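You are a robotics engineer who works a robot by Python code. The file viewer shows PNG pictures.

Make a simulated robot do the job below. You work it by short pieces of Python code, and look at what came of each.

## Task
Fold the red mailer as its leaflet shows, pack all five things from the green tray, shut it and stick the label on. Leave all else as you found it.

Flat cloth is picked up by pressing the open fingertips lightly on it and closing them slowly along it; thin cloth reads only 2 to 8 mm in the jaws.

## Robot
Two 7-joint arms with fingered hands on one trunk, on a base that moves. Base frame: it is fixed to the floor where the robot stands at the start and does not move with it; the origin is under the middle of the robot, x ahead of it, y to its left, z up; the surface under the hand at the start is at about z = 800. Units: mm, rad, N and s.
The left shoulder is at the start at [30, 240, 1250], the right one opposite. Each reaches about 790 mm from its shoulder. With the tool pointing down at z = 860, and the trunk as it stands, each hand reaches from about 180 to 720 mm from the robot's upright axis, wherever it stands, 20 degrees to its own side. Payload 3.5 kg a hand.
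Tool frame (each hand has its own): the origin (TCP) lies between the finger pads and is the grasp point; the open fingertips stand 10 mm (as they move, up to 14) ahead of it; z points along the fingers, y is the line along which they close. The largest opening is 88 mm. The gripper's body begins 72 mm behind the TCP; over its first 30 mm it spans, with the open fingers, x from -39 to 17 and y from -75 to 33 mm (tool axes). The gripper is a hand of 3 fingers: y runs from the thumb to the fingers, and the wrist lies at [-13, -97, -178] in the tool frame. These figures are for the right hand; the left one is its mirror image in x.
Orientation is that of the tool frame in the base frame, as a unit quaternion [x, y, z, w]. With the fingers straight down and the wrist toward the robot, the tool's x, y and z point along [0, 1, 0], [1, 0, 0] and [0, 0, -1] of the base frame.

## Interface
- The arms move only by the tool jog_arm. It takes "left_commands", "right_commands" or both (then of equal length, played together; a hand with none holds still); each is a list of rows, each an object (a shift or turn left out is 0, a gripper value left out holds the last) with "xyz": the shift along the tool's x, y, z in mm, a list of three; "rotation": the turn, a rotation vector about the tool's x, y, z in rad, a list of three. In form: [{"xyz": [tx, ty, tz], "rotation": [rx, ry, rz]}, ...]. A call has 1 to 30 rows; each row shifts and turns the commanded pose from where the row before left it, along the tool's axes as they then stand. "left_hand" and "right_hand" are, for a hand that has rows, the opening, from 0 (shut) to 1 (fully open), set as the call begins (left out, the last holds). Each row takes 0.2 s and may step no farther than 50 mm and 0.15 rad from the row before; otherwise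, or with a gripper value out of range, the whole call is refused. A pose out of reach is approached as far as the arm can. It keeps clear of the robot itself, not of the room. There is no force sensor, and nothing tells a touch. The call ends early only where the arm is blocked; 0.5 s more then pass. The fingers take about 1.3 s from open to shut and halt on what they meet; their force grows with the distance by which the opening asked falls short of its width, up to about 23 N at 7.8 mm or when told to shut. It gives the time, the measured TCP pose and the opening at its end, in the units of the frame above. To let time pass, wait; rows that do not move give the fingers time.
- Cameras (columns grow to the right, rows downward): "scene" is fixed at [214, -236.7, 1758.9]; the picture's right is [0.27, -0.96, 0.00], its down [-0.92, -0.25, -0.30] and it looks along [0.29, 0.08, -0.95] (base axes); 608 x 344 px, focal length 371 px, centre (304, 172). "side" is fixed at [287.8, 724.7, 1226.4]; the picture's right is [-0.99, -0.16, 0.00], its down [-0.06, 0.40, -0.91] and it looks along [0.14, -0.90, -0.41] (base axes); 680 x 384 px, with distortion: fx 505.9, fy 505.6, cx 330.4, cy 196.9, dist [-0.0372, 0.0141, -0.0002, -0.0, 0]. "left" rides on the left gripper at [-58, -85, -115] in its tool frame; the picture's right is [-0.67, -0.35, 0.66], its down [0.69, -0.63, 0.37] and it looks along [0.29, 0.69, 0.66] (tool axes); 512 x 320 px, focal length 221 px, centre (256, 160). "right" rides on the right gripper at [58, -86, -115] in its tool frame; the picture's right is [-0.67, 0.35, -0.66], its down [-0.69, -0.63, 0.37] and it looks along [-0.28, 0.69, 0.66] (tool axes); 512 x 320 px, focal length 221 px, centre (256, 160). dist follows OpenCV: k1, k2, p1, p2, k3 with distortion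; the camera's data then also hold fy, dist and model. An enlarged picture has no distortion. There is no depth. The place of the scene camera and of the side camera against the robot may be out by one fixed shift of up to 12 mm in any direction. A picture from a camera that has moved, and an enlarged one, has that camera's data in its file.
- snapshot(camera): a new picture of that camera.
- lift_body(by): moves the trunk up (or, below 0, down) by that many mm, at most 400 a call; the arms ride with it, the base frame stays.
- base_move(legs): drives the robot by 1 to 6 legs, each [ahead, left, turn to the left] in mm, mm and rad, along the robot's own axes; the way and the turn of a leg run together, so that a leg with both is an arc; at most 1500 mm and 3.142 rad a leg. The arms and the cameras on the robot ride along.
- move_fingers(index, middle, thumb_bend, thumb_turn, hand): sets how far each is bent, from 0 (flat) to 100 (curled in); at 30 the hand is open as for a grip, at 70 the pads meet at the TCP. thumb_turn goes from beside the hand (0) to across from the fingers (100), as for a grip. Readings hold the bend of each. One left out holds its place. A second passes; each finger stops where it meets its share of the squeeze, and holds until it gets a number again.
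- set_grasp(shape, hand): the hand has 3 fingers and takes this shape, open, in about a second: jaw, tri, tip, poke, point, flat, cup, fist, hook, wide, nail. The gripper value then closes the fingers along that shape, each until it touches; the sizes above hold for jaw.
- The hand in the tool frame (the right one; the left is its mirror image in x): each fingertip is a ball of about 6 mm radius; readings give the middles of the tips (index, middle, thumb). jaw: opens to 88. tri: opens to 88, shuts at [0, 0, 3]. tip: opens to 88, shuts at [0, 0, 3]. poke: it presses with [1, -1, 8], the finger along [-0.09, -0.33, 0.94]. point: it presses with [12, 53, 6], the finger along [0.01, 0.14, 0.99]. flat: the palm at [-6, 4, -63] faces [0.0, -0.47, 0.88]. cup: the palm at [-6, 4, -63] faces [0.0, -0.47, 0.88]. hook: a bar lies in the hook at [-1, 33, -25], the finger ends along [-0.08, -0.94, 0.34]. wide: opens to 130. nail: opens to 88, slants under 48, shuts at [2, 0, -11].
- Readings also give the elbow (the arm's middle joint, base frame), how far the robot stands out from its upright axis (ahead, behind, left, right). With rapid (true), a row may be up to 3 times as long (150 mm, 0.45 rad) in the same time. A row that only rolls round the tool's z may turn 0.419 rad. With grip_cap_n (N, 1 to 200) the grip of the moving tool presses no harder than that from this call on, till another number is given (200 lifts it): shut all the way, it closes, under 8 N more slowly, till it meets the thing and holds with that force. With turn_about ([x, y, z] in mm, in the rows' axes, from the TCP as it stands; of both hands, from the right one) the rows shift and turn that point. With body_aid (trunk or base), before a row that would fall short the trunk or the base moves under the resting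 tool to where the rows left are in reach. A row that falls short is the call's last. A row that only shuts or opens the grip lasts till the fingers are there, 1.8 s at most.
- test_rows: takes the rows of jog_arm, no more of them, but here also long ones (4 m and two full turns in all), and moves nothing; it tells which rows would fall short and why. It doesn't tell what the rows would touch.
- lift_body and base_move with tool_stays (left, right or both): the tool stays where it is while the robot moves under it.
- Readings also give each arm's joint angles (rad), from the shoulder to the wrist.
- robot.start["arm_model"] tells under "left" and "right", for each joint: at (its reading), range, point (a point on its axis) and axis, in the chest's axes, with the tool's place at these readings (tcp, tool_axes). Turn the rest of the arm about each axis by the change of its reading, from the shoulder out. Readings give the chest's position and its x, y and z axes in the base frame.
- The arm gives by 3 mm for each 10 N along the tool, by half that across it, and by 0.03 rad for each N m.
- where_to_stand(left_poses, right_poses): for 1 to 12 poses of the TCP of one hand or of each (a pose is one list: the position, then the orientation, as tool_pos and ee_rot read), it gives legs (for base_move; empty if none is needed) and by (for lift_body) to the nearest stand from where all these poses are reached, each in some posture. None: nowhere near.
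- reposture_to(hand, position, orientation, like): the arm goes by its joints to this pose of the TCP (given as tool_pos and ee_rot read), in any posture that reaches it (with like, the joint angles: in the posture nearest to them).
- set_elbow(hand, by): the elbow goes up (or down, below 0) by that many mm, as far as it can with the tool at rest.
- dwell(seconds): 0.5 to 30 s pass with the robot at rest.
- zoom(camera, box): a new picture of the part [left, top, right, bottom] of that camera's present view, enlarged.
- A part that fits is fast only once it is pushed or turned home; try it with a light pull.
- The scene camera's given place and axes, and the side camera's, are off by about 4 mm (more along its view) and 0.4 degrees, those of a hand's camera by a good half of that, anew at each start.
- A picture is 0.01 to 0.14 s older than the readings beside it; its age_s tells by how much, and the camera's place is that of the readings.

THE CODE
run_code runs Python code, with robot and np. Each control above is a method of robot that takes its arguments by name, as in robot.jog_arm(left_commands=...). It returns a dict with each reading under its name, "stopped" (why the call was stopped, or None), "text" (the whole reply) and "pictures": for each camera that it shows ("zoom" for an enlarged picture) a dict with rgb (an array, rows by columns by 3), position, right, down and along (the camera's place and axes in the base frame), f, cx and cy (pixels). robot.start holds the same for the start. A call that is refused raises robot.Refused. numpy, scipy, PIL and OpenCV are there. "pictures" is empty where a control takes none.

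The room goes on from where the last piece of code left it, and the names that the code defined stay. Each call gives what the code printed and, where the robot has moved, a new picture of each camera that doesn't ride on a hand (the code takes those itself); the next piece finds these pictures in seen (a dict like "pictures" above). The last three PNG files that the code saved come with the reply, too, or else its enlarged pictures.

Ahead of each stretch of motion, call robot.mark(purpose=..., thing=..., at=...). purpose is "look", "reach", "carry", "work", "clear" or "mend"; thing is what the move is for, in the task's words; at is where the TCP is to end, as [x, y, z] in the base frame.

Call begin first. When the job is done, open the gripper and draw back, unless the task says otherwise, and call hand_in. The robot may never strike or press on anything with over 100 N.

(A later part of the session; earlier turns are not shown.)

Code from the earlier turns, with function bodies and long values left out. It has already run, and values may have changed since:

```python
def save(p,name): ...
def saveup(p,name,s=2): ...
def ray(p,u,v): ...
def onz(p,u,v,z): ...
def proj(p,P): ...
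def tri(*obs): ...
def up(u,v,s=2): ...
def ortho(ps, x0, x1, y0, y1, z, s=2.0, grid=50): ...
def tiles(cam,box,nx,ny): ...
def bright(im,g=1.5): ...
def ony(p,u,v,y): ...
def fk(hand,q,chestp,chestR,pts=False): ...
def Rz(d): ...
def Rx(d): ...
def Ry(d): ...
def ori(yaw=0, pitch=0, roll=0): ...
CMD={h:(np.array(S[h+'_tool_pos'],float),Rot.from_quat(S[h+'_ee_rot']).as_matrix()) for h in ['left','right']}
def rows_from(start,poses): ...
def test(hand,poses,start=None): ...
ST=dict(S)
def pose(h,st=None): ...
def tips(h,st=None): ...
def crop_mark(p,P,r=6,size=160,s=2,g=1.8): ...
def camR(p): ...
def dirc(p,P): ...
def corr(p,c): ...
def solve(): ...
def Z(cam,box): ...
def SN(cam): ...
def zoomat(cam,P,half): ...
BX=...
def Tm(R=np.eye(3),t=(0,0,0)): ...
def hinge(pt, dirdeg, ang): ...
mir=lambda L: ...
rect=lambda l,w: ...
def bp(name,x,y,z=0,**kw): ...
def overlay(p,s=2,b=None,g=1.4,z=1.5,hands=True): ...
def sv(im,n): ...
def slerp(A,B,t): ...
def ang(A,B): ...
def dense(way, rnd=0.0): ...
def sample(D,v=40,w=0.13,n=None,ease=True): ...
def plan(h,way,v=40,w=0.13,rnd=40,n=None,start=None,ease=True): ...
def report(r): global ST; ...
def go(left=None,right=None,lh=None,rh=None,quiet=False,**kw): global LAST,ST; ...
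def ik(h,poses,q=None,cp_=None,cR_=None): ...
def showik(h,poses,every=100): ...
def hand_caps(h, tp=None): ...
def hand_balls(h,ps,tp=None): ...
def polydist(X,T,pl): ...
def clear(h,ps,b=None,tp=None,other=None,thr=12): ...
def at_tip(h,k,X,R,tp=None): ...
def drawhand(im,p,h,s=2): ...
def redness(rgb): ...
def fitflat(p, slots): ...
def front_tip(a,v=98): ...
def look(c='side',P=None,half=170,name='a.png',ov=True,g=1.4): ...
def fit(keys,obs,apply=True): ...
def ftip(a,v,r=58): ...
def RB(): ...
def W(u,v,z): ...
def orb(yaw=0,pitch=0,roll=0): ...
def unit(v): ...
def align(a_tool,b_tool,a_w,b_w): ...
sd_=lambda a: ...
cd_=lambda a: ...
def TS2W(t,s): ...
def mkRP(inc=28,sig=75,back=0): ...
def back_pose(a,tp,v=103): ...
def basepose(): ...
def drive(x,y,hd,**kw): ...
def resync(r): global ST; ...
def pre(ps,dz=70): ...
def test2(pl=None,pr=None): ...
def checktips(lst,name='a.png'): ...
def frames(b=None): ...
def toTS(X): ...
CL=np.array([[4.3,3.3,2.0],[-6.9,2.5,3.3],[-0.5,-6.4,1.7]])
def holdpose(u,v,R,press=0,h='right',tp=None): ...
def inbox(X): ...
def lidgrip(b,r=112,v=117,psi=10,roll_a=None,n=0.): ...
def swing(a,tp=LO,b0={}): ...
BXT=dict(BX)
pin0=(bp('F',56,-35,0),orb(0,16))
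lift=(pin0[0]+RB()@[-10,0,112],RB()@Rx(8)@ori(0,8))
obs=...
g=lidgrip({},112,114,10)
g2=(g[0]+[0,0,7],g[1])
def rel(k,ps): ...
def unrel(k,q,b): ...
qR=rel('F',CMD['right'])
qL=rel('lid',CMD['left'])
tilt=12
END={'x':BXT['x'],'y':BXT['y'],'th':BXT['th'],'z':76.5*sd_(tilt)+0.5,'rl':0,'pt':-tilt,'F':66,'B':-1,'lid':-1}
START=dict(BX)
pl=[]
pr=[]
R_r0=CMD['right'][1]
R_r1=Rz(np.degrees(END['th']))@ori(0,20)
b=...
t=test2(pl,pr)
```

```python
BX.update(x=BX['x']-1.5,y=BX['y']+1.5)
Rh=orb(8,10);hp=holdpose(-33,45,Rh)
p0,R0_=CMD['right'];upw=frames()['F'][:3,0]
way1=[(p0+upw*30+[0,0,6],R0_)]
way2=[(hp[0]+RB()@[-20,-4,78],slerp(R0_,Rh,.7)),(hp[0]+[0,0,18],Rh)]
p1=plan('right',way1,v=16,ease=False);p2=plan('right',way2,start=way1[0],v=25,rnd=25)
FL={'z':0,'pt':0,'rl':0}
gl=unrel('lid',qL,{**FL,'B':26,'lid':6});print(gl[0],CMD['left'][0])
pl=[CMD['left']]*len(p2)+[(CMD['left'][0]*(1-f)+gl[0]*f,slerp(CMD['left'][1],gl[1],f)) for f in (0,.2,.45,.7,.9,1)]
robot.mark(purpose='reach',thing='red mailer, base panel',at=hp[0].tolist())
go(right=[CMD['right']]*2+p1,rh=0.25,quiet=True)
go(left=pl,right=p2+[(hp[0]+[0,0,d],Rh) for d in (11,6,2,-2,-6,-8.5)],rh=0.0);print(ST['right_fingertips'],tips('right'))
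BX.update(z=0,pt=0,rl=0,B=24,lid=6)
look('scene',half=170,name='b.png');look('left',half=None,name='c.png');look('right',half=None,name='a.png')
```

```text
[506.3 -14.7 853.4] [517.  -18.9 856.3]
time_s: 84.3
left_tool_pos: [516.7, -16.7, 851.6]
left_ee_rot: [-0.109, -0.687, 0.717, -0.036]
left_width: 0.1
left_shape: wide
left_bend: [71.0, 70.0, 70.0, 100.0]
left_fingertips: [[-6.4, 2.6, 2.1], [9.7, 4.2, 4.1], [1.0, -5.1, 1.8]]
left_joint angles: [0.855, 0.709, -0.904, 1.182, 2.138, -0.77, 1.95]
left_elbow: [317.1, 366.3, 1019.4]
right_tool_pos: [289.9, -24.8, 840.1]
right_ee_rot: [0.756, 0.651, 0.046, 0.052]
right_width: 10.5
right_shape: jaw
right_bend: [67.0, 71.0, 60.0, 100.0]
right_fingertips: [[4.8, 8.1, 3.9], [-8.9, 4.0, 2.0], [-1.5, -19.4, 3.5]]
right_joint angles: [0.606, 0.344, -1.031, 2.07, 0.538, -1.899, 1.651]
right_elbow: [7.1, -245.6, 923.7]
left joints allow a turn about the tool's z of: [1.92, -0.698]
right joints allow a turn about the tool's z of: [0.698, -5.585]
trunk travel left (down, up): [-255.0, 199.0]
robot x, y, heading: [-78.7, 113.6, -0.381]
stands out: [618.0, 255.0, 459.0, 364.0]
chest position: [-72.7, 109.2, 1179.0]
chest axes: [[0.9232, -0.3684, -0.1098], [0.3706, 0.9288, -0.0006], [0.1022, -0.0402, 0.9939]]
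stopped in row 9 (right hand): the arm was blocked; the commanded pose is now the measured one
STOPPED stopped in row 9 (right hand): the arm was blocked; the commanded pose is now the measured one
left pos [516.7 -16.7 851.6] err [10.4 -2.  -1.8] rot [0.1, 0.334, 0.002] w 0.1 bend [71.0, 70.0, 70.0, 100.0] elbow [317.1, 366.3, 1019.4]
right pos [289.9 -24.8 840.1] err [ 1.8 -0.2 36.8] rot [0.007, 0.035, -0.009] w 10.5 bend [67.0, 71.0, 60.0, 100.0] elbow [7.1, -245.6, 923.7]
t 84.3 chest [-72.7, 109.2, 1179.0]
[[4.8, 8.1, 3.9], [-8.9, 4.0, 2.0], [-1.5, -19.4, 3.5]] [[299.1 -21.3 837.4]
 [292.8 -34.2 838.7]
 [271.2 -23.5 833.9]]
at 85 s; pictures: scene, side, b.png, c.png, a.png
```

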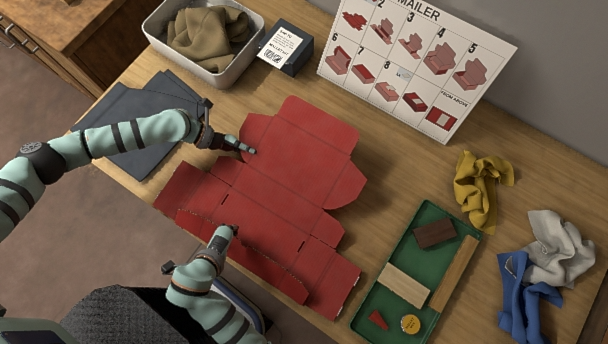

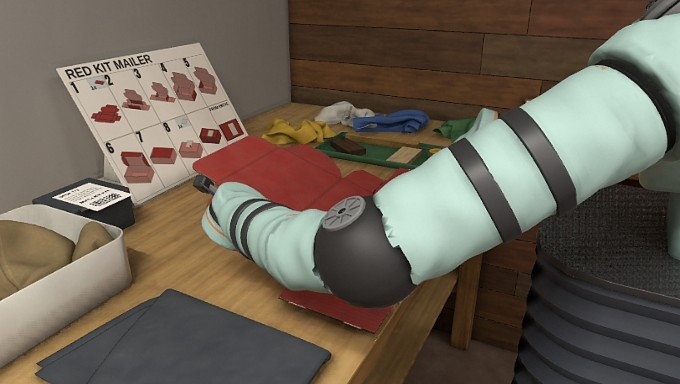

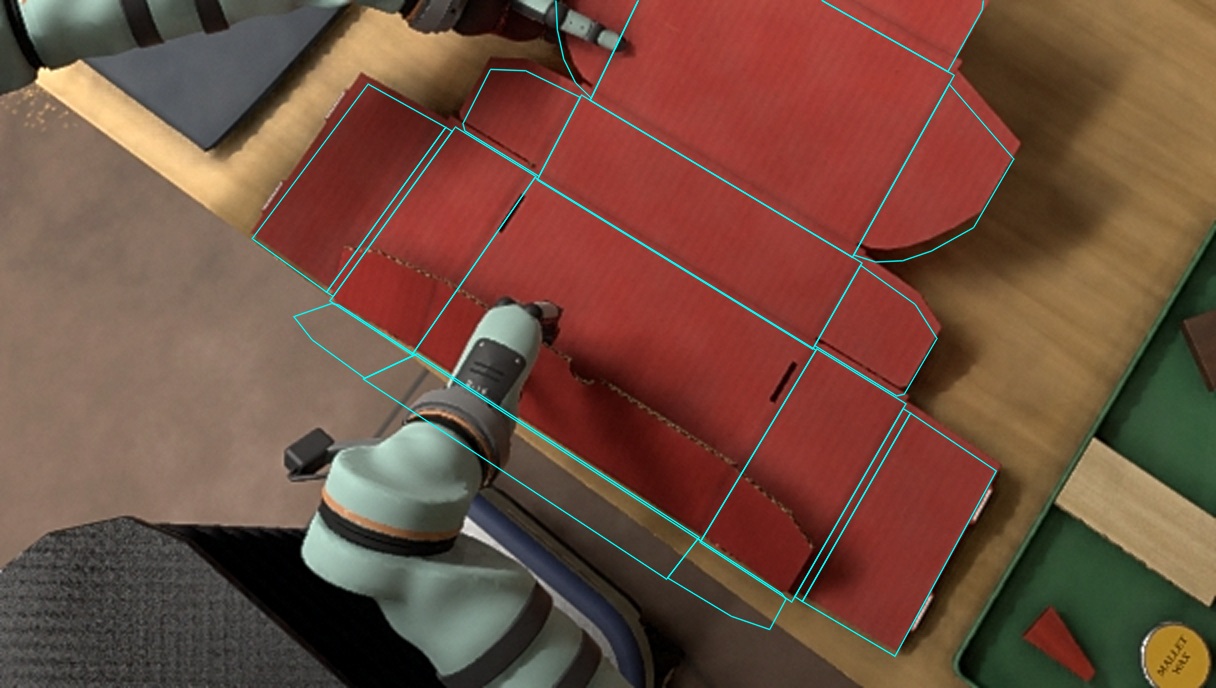

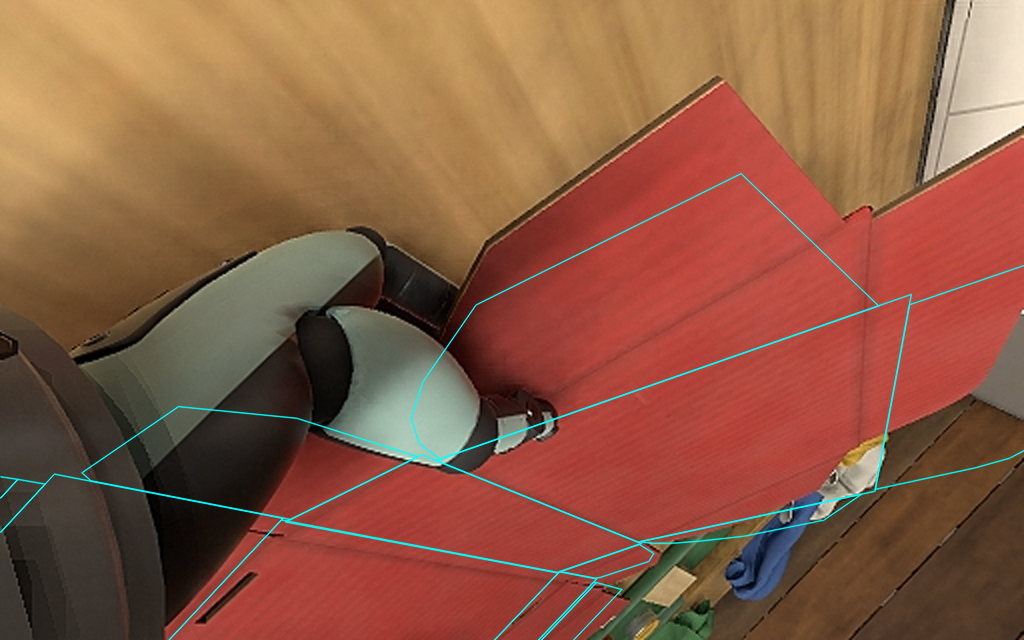

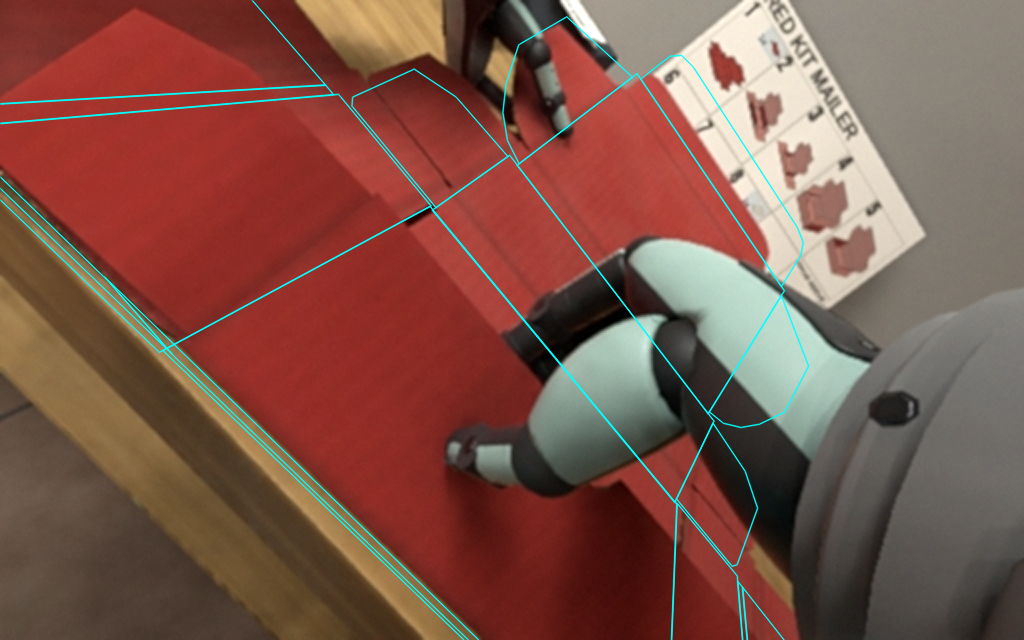

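```python
_go=go
def go(*a,**k):
    r=_go(*a,**k)
    if r.get('stopped'):
        for h in('left','right'): CMD[h]=pose(h)
    return r
for h in('left','right'): CMD[h]=pose(h)
BX.update(z=14,pt=-10.5,B=2,lid=0,F=72)
Rr=CMD['right'][1]
way=[(W(-62,45,58),Rr),(W(-98,45,66),Rr),(W(-98,45,104),Rr)]
robot.mark(purpose='mend',thing='red mailer, front wall',at=way[-1][0].tolist())
go(right=plan('right',way,v=13,rnd=12),rh=0.62)
look('scene',half=170,name='b.png');look('right',half=None,name='a.png');look('left',half=None,name='c.png')
```

```text
left pos [517.3 -17.  851.1] err [ 0.6 -0.3 -0.5] rot [-0.0, -0.003, 0.0] w 0.1 bend [70.0, 70.0, 71.0, 100.0] elbow [314.7, 367.1, 1023.9]
right pos [225.2  -6.4 899.1] err [-0.5  0.3 -4.9] rot [-0.006, -0.018, 0.001] w 53.5 bend [45.0, 45.0, 46.0, 99.0] elbow [-25.2, -201.7, 897.2]
t 87.0 chest [-73.1, 109.5, 1179.7]
at 87 s; pictures: scene, side, b.png, a.png, c.png
```

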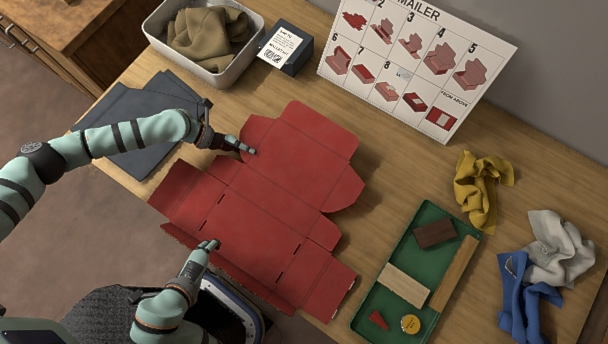

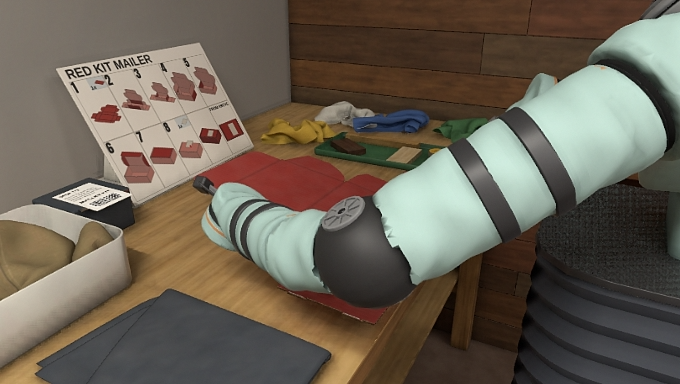

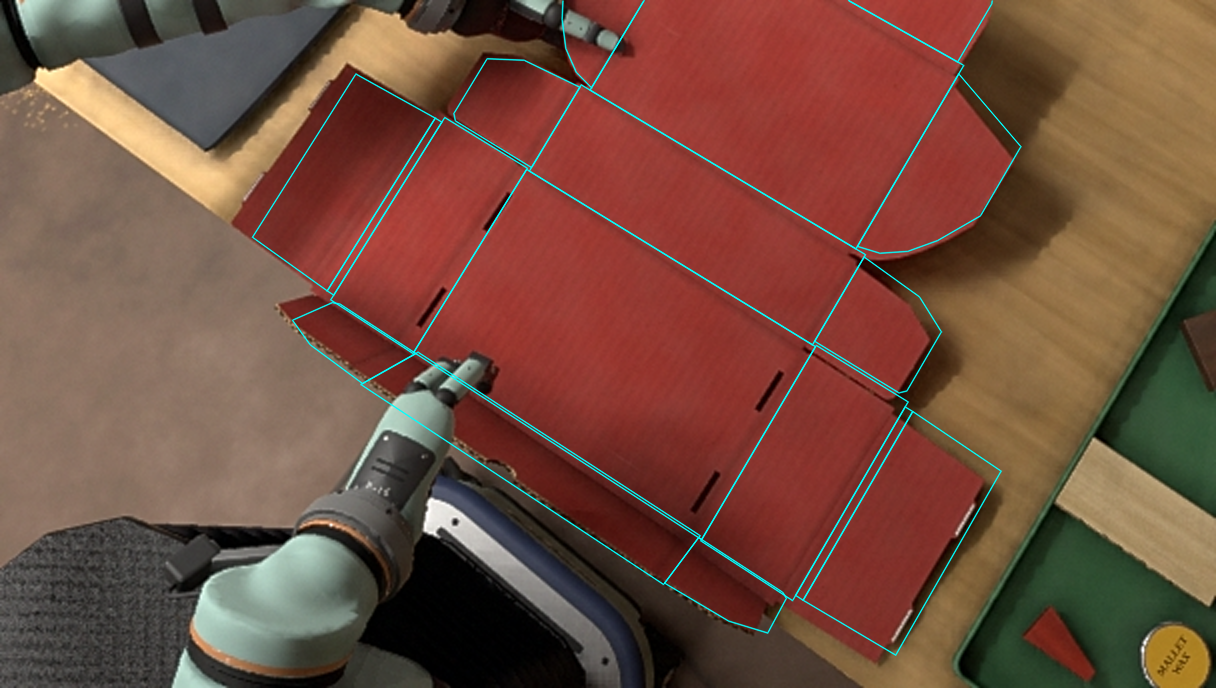

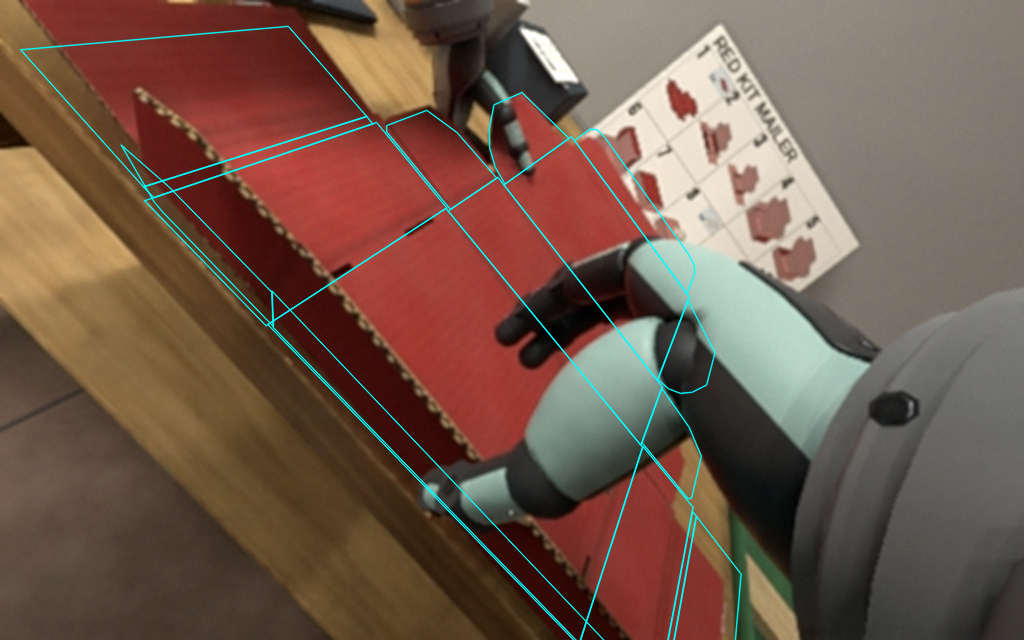

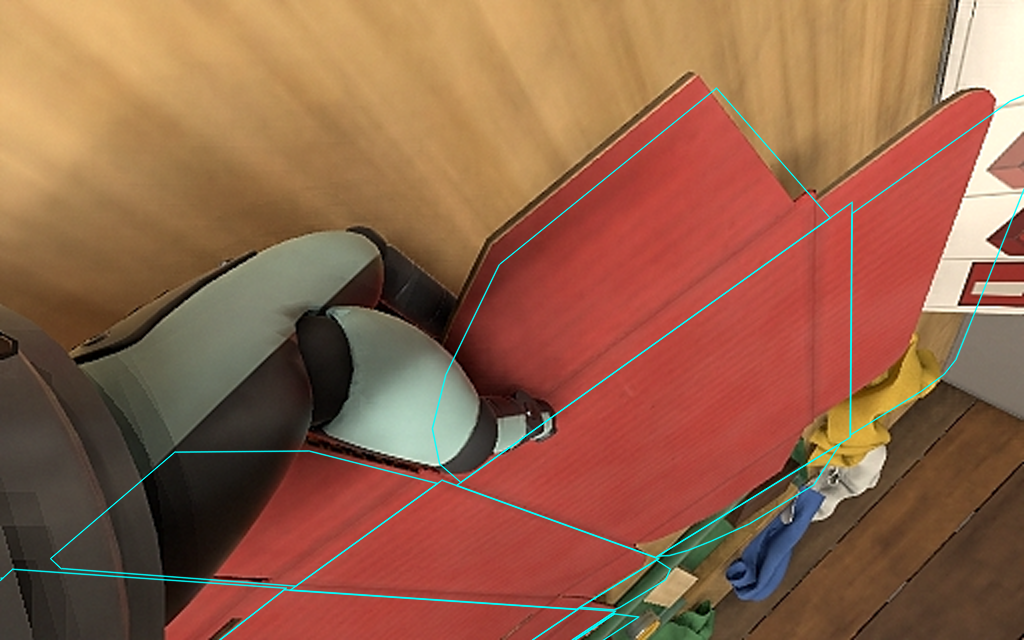

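```python
obs=[('b','base',(56.2,117.1),(509,194)),('b','base',(-56.2,117.1),(418,325)),('b','base',(56.2,-117.1),(781,372)),('b','base',(-56.2,-117.1),(693,512)),
('b','iL',(71,70.5),(231,222)),('b','iL',(71,-70.5),(348,64)),('b','iR',(71,70.5),(982,481)),('b','iR',(71,-70.5),(877,664)),('b','eBL',(72,-54),(482,55)),('b','eBR',(72,54),(930,339)),
('b','flR',(63,120),(1014,159)),('b','eFL',(72,54),(275,306)),('b','eFR',(72,-54),(766,623)),
('c','flL',(63,-120),(695,76)),('c','flL',(63,-64),(491,245)),('a','eFL',(72,54),(140,92)),('a','flL',(63,-120),(497,46)),('a','eBL',(72,-54),(427,105))]
fit(['x','y','th','z','rl','pt','F','B','lid'],obs[:-2])
print(bp('F',73,-45),bp('base',-33,45),bp('base',-76,122),bp('base',-76,-122),bp('iR',71,-70),clear('right',pose('right'),thr=30))
look('scene',half=170,name='b.png');look('right',half=None,name='a.png')
```

```text
{'x': 304.9, 'y': -69.1, 'th': -0.3025, 'z': 18.7, 'rl': 2.2, 'pt': -5.7, 'F': 76.5, 'B': 2.3, 'lid': 1.5} res mm [0.4 0.8 0.7 0.2 2.1 0.5 2.5 1.4 0.9 0.5 1.4 3.7 7.  0.3 0.9 3.7]
[221.7   1.1 883.3] [286.7 -16.4 818.7] [268.5  69.9 817.3] [ 196.8 -163.1  808.1] [ 157.9 -309.8  803. ] F:th3 21.2
at 87 s; pictures: b.png, a.png
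```

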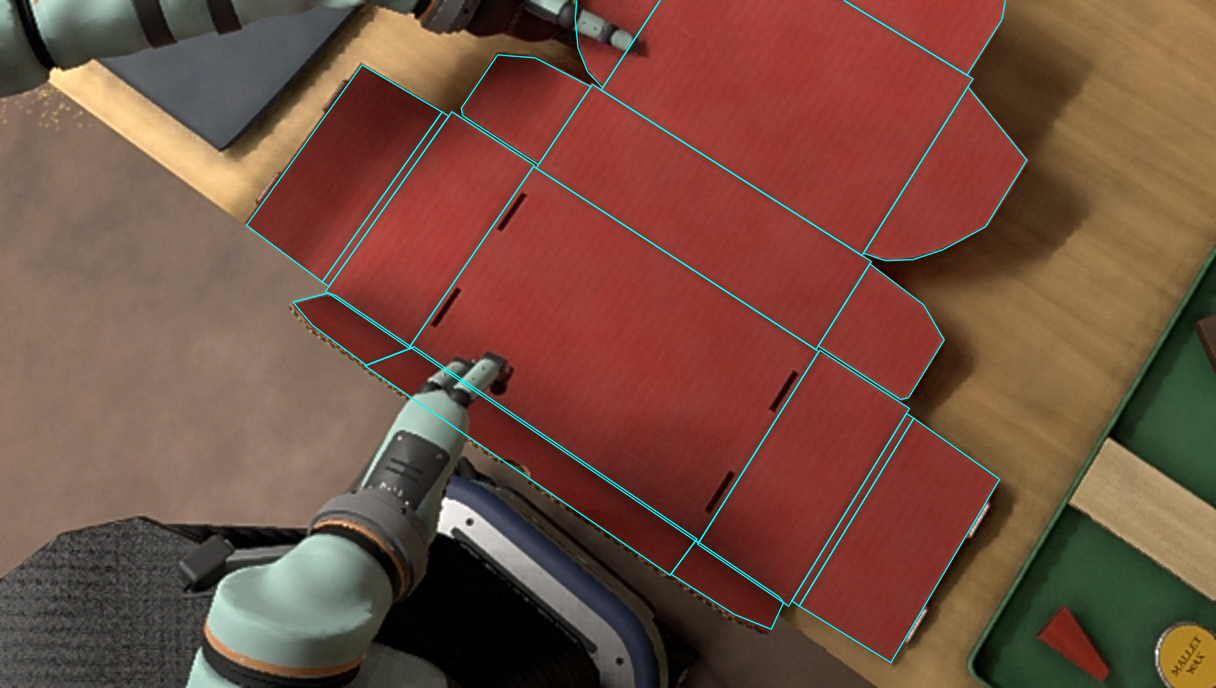

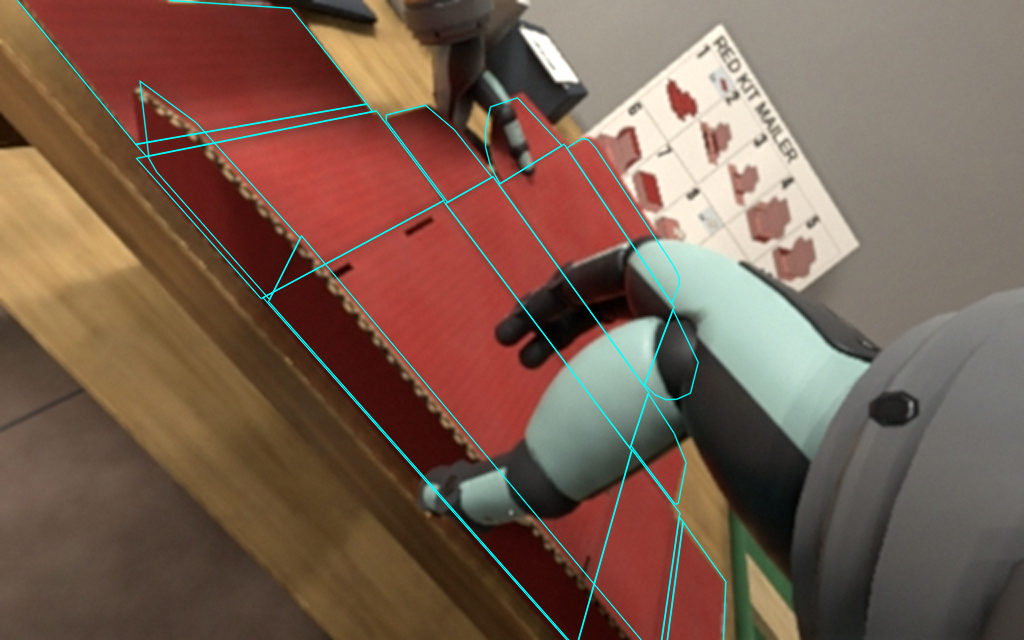

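```python
HANG=dict(BX)
qL=rel('lid',CMD['left']);print(qL[0])
BX.update(z=0,pt=0,rl=0,B=25,lid=6,F=74)
gl=lidgrip({},73+qL[0][0],qL[0][1],10)
d=CMD['left'][0]-gl[0];BX.update(x=BX['x']+d[0],y=BX['y']+d[1]);print(d,toTS([BX['x'],BX['y'],0]))
gl=(CMD['left'][0]+[0,0,2],gl[1])
Rh=orb(8,10);hp=holdpose(-32,45,Rh)
way1=[(CMD['right'][0]+[6,-2,14],CMD['right'][1]),(hp[0]+RB()@[-8,0,100],Rh)]
p1=plan('right',way1,v=25,rnd=15,ease=False)
p2=[(hp[0]+RB()@[-8*d/100,0,d],Rh) for d in (90,75,58,42,30,21,15,10,5,0,-4,-7,-8.5)]
print([clear('right',q,HANG,thr=10) for q in p1],[clear('right',q,HANG,tp=CL,thr=8) for q in p2[:8]])
pl=[CMD['left']]*6+[(CMD['left'][0]*(1-f)+gl[0]*f,slerp(CMD['left'][1],gl[1],f)) for f in (.1,.25,.45,.65,.85,1,1)]
robot.mark(purpose='reach',thing='red mailer, base panel',at=hp[0].tolist())
go(right=p1,quiet=True)
go(left=pl,right=p2,rh=0.0);print(ST['right_fingertips'],tips('right'))
look('scene',half=170,name='b.png');look('left',half=None,name='c.png');look('right',half=None,name='a.png')
```

```text
[ 39.6 113.6   3.1]
[ 9.4 -3.4 -1.2] [321.2  29.3   0. ]
['', '', ''] ['', '', '', '', '', 'base:mid3 2.5', 'base:mid3 -3.5', 'base:th3 -7.9']
left pos [513.5 -17.3 854.3] err [-3.2 -0.6  0.7] rot [0.002, -0.007, 0.003] w 0.1 bend [70.0, 70.0, 71.0, 100.0] elbow [287.0, 373.3, 989.1]
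right pos [292.4 -17.  814.4] err [-5.4  3.2 11.1] rot [0.001, -0.016, 0.005] w 0.0 bend [71.0, 71.0, 71.0, 100.0] elbow [3.8, -247.9, 923.6]
t 91.2 chest [-78.1, 111.7, 1178.9]
[[5.9, 0.4, 3.2], [-9.6, 0.5, 2.9], [-1.2, -4.5, 1.8]] [[294.3 -11.3 811.4]
 [291.9 -26.6 811.6]
 [288.2 -17.5 811.8]]
at 91 s; pictures: scene, side, b.png, c.png, a.png
```

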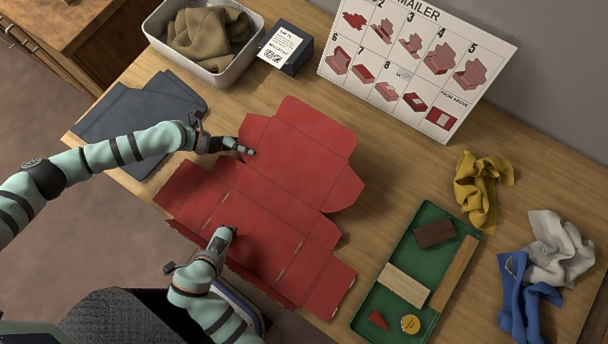

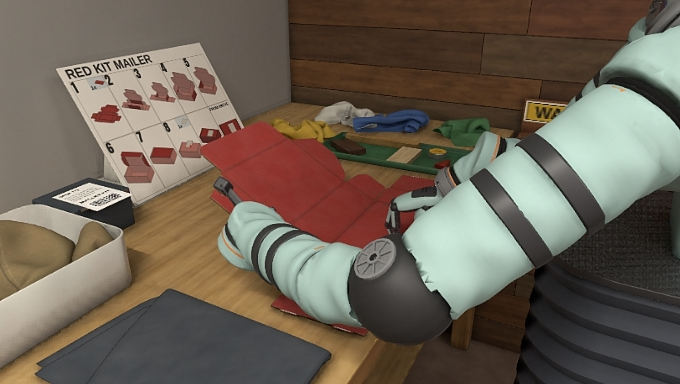

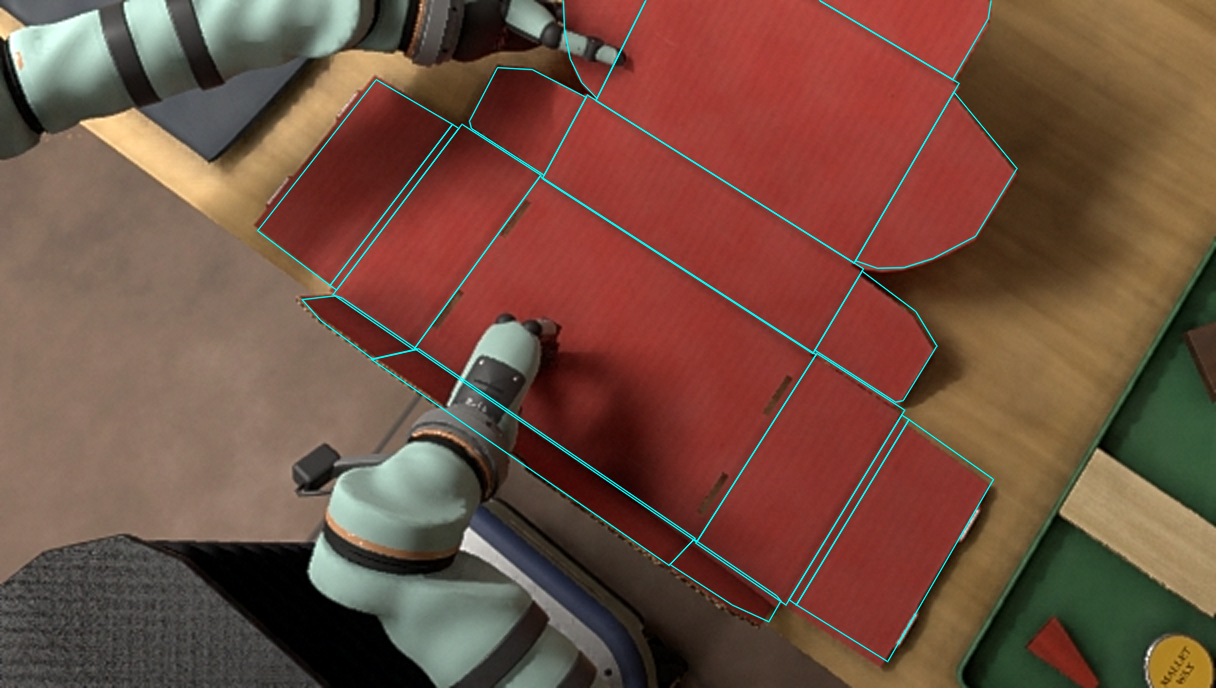

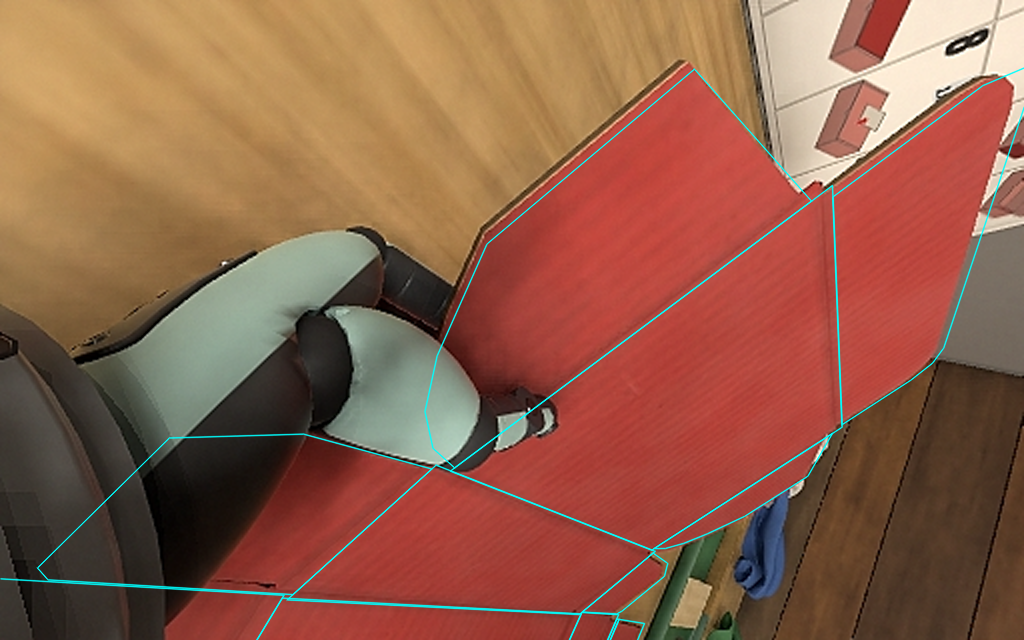

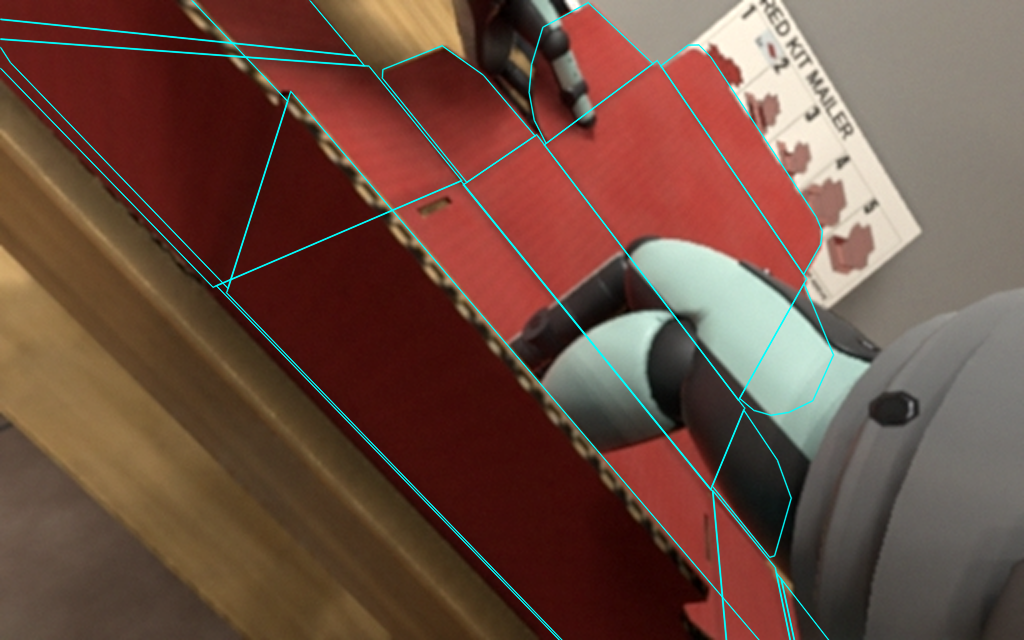

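```python
robot.mark(purpose='work',thing='red mailer, back wall',at=CMD['left'][0].tolist())
report(robot.move_fingers(thumb_bend=20,hand='left'));print(ST['left_fingertips'],[inbox(t) for t in tips('right')])
T=frames()['lid'];print([T[:3,:3].T@(t-T[:3,3]) for t in tips('left')])
def swing(a,tp,v=117):
    r=np.interp(a,[25,140],[111,95]);psi=np.interp(a,[25,90,140],[10,-10,-22]);ra=min(a,np.interp(a,[60,100,140],[60,88,108]))
    b={'B':a,'lid':np.interp(a,[0,25,140],[0,6,6])}
    P,R=lidgrip(b,r,np.interp(a,[25,100],[114,v]),psi,ra);T=frames({**BX,**b})['lid']
    n=max(T[:3,2]@(P+R@np.array(t)-T[:3,3]) for t in tp[:2])
    return (P-T[:3,2]*(n+7.0),R),b
LO=np.array(ST['left_fingertips']);path=[]
for a in [25,40,60,80,100,115,125,130,135]:
    q,b=swing(a,LO);path.append(q);print(a,q[0],clear('left',q,b,LO,other=('right',pose('right')),thr=14),'|',clear('right',pose('right'),b,thr=10))
print(test2(path));print([(np.round(q,2).tolist(),e,w) for q,e,w,_ in ik('left',path)[-1:]])
```

```text
left pos [515.5 -18.3 855. ] err [-1.2 -1.6  1.4] rot [0.002, -0.002, 0.001] w 47.5 bend [69.0, 69.0, 22.0, 100.0] elbow [289.8, 374.2, 989.6]
right pos [296.6 -16.6 811.5] err [-1.2  3.6  8.2] rot [0.001, -0.027, 0.001] w 0.0 bend [72.0, 73.0, 75.0, 100.0] elbow [2.9, -244.5, 928.2]
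t 92.4 chest [-76.2, 112.2, 1179.3]
[[-4.6, 5.4, 2.5], [8.9, 6.6, 4.2], [6.9, -54.1, -0.7]] [array([-37. ,  51.8,  10.2]), array([-33.2,  37.6,  10.3]), array([-33. ,  46.6,  11.5])]
[array([ 45.2, 110. ,  -3.1]), array([ 32.2, 106. ,  -4.4]), array([ 33.2, 111. ,  56.3])]
25 [516.1 -16.1 850.8] lid:mid3 -0.7; flL:idx3 -0.5; eBL:palm 11.6; table:palm 7.9 | base:idx3 1.0; F:th1 9.5; table:idx3 4.0
40 [499.5 -10.2 873.3] lid:mid3 -0.7; flL:idx3 -0.5 | base:idx3 1.0; F:th1 9.5; table:idx3 4.0
60 [470.6  -0.4 894.4] lid:mid3 -0.7; flL:mid3 -0.6 | base:idx3 1.0; F:th1 9.5; table:idx3 4.0
80 [438.4  10.5 903.5] lid:mid3 -0.7; flL:mid3 -0.7 | base:idx3 1.0; F:th1 9.5; table:idx3 4.0
100 [406.2  21.4 900.9] B:mid3 11.2; lid:mid3 -0.2; flL:mid3 -0.7; eBL:mid3 13.8 | base:idx3 1.0; F:th1 9.5; table:idx3 4.0
115 [384.4  28.2 892.2] B:mid3 8.9; lid:mid3 0.0; flL:mid3 -0.7; eBL:mid3 11.3 | base:idx3 1.0; F:th1 9.5; table:idx3 4.0
125 [371.6  32.2 883.6] B:mid3 7.4; lid:mid3 0.2; flL:th1 -3.6; eBL:mid3 9.8 | base:idx3 1.0; F:th1 9.5; table:idx3 4.0
130 [365.8  34.  878.6] B:mid3 6.8; lid:mid3 0.3; flL:th1 -6.0; eBL:mid3 9.1 | base:idx3 1.0; F:th1 9.5; lid:palm 3.7; table:idx3 4.0
135 [360.4  35.7 873.1] B:mid3 6.1; lid:mid3 0.4; flL:th1 -9.0; eBL:mid3 8.4 | base:idx3 1.0; F:th1 9.5; lid:palm -7.7; tuck:wrist -10.6; table:idx3 4.0
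every row is in reach
[([0.22, 0.79, -0.68, 1.9, 1.33, 0.01, 0.46], array([179.8, 480.8, 953.2]), array([309. , 230.6, 896.7]))]
at 92 s; pictures: scene, side
```

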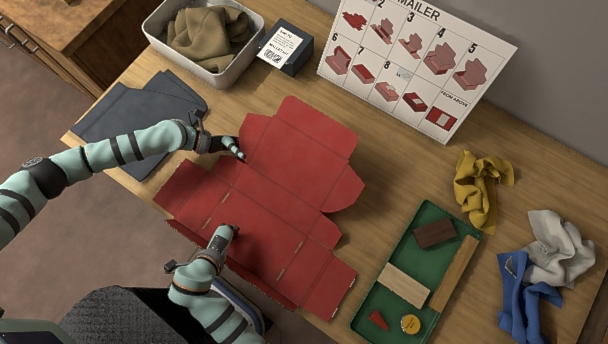

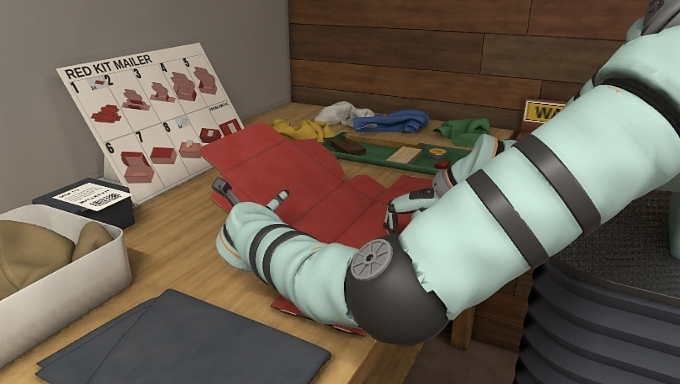

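```python
def swing(a,tp):
    r=np.interp(a,[25,140],[111,92]);psi=np.interp(a,[25,90,140],[10,-8,-17]);ra=min(a,np.interp(a,[60,100,140],[60,90,112]))
    b={'B':a,'lid':np.interp(a,[0,25,140],[0,6,6])}
    P,R=lidgrip(b,r,np.interp(a,[25,80,125],[113,116,126]),psi,ra);T=frames({**BX,**b})['lid']
    n=max(T[:3,2]@(P+R@np.array(t)-T[:3,3]) for t in tp[:2])
    return (P-T[:3,2]*(n+6.5),R),b
for a in [115,125,130,135,140]:
    q,b=swing(a,LO);print(a,clear('left',q,b,LO,other=('right',pose('right')),thr=14),(q[0]+q[1]@[13,-97,-178]))
pl=[swing(a,LO)[0] for a in [30,35,42,49,56,63,70,77,84,91,98,105,111,116,120]]
robot.mark(purpose='work',thing='red mailer, back wall',at=pl[-1][0].tolist())
go(left=pl);print(tips('right'));BX.update(B=120,lid=6)
look('scene',half=170,name='b.png');look('side',half=230,name='a.png')
```

```text
115 B:mid3 6.8; lid:mid3 4.2; flL:mid3 -1.2; eBL:mid3 8.7 [344.1 232.8 901.3]
125 B:mid3 5.6; lid:mid3 6.5; flL:mid3 -1.2; eBL:mid3 7.2 [330.3 238.5 888.2]
130 B:mid3 4.9; lid:mid3 6.6; flL:mid3 -1.2; eBL:mid3 6.4 [323.6 240.1 880.9]
135 B:mid3 4.3; lid:mid3 6.7; flL:mid3 -1.2; eBL:mid3 5.6 [317.4 241.4 873.1]
140 B:mid3 3.7; lid:mid3 6.9; flL:mid3 -1.2; eBL:mid3 4.8 [311.7 242.6 864.8]
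left pos [378.8  37.4 887.7] err [-1.9 -0.2  2.2] rot [-0.004, -0.003, -0.004] w 47.0 bend [70.0, 67.0, 20.0, 100.0] elbow [130.6, 437.0, 909.3]
right pos [296.3 -16.6 811.6] err [-1.5  3.6  8.3] rot [-0.001, -0.029, 0.001] w 0.0 bend [72.0, 73.0, 75.0, 100.0] elbow [2.9, -244.5, 928.2]
t 95.8 chest [-76.2, 111.8, 1179.8]
[[294.1 -12.  810.3]
 [293.5 -26.7 810.4]
 [296.4 -18.2 811.6]]
at 96 s; pictures: scene, side, b.png, a.png
```

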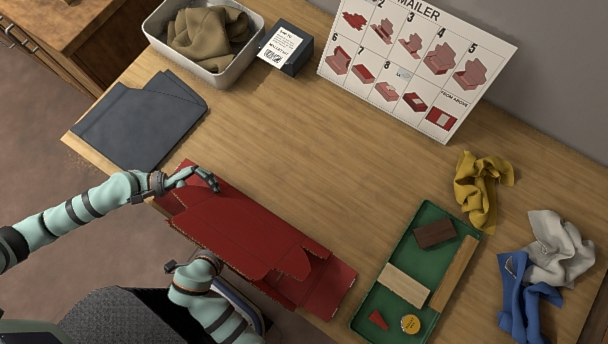

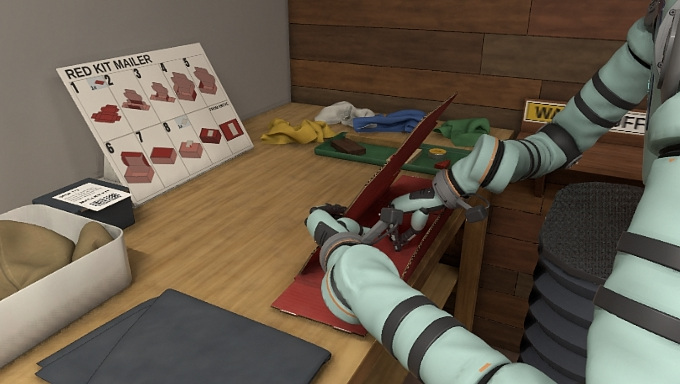

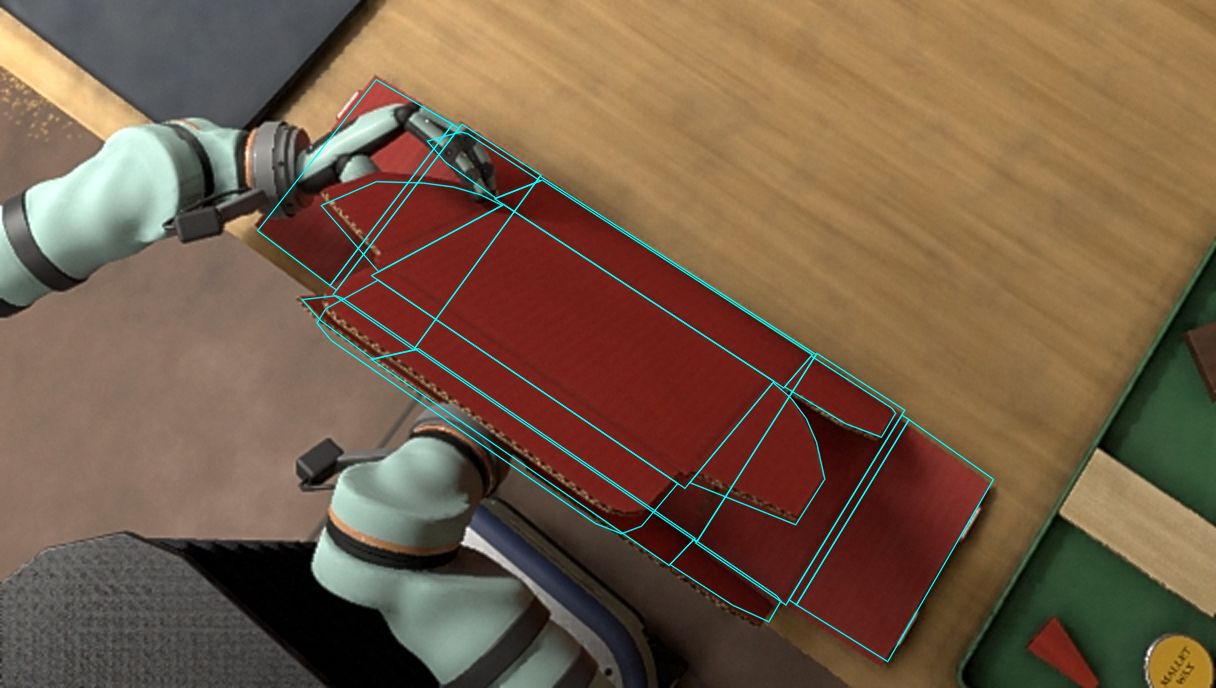

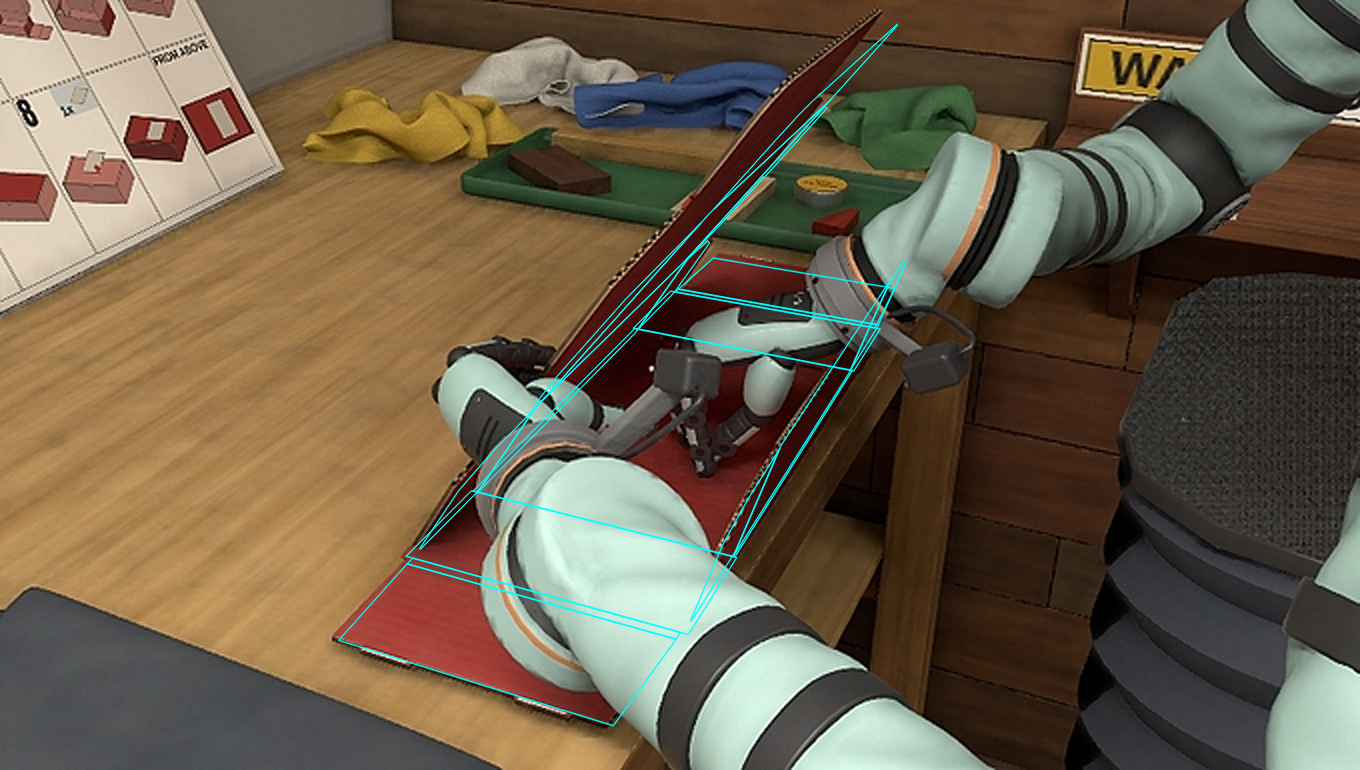

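```python
pl=[swing(a,LO)[0] for a in [125,130,134,137,139,139]]
robot.mark(purpose='work',thing='red mailer, back wall',at=pl[-1][0].tolist())
go(left=pl);BX.update(B=138,lid=2)
look('side',half=230,name='a.png')
pl=[swing(a,LO)[0] for a in [133,124,114,104,94,84,74,66,60,56]]
robot.mark(purpose='clear',thing='red mailer, back wall',at=pl[-1][0].tolist())
go(left=pl);BX.update(B=68,lid=0)
look('scene',half=170,name='b.png');look('left',half=None,name='c.png')
```

```text
left pos [357.6  45.9 867.3] err [-3.1  0.9  1.7] rot [-0.003, -0.006, -0.002] w 47.0 bend [70.0, 65.0, 19.0, 100.0] elbow [81.9, 412.0, 889.4]
right pos [296.2 -16.6 811.6] err [-1.6  3.6  8.3] rot [0.002, -0.029, 0.003] w 0.0 bend [72.0, 73.0, 75.0, 100.0] elbow [2.9, -244.5, 928.2]
t 97.3 chest [-76.6, 111.9, 1179.8]
left pos [476.2  -3.  890.6] err [ 0.3 -0.2 -0. ] rot [-0.001, -0.002, 0.001] w 47.0 bend [70.0, 70.0, 19.0, 100.0] elbow [263.5, 409.6, 974.0]
right pos [296.4 -16.7 811.5] err [-1.4  3.5  8.2] rot [0.003, -0.027, 0.003] w 0.0 bend [72.0, 73.0, 75.0, 100.0] elbow [2.9, -244.5, 928.2]
t 100.3 chest [-75.7, 111.8, 1179.8]
at 100 s; pictures: scene, side, a.png, b.png, c.png
```

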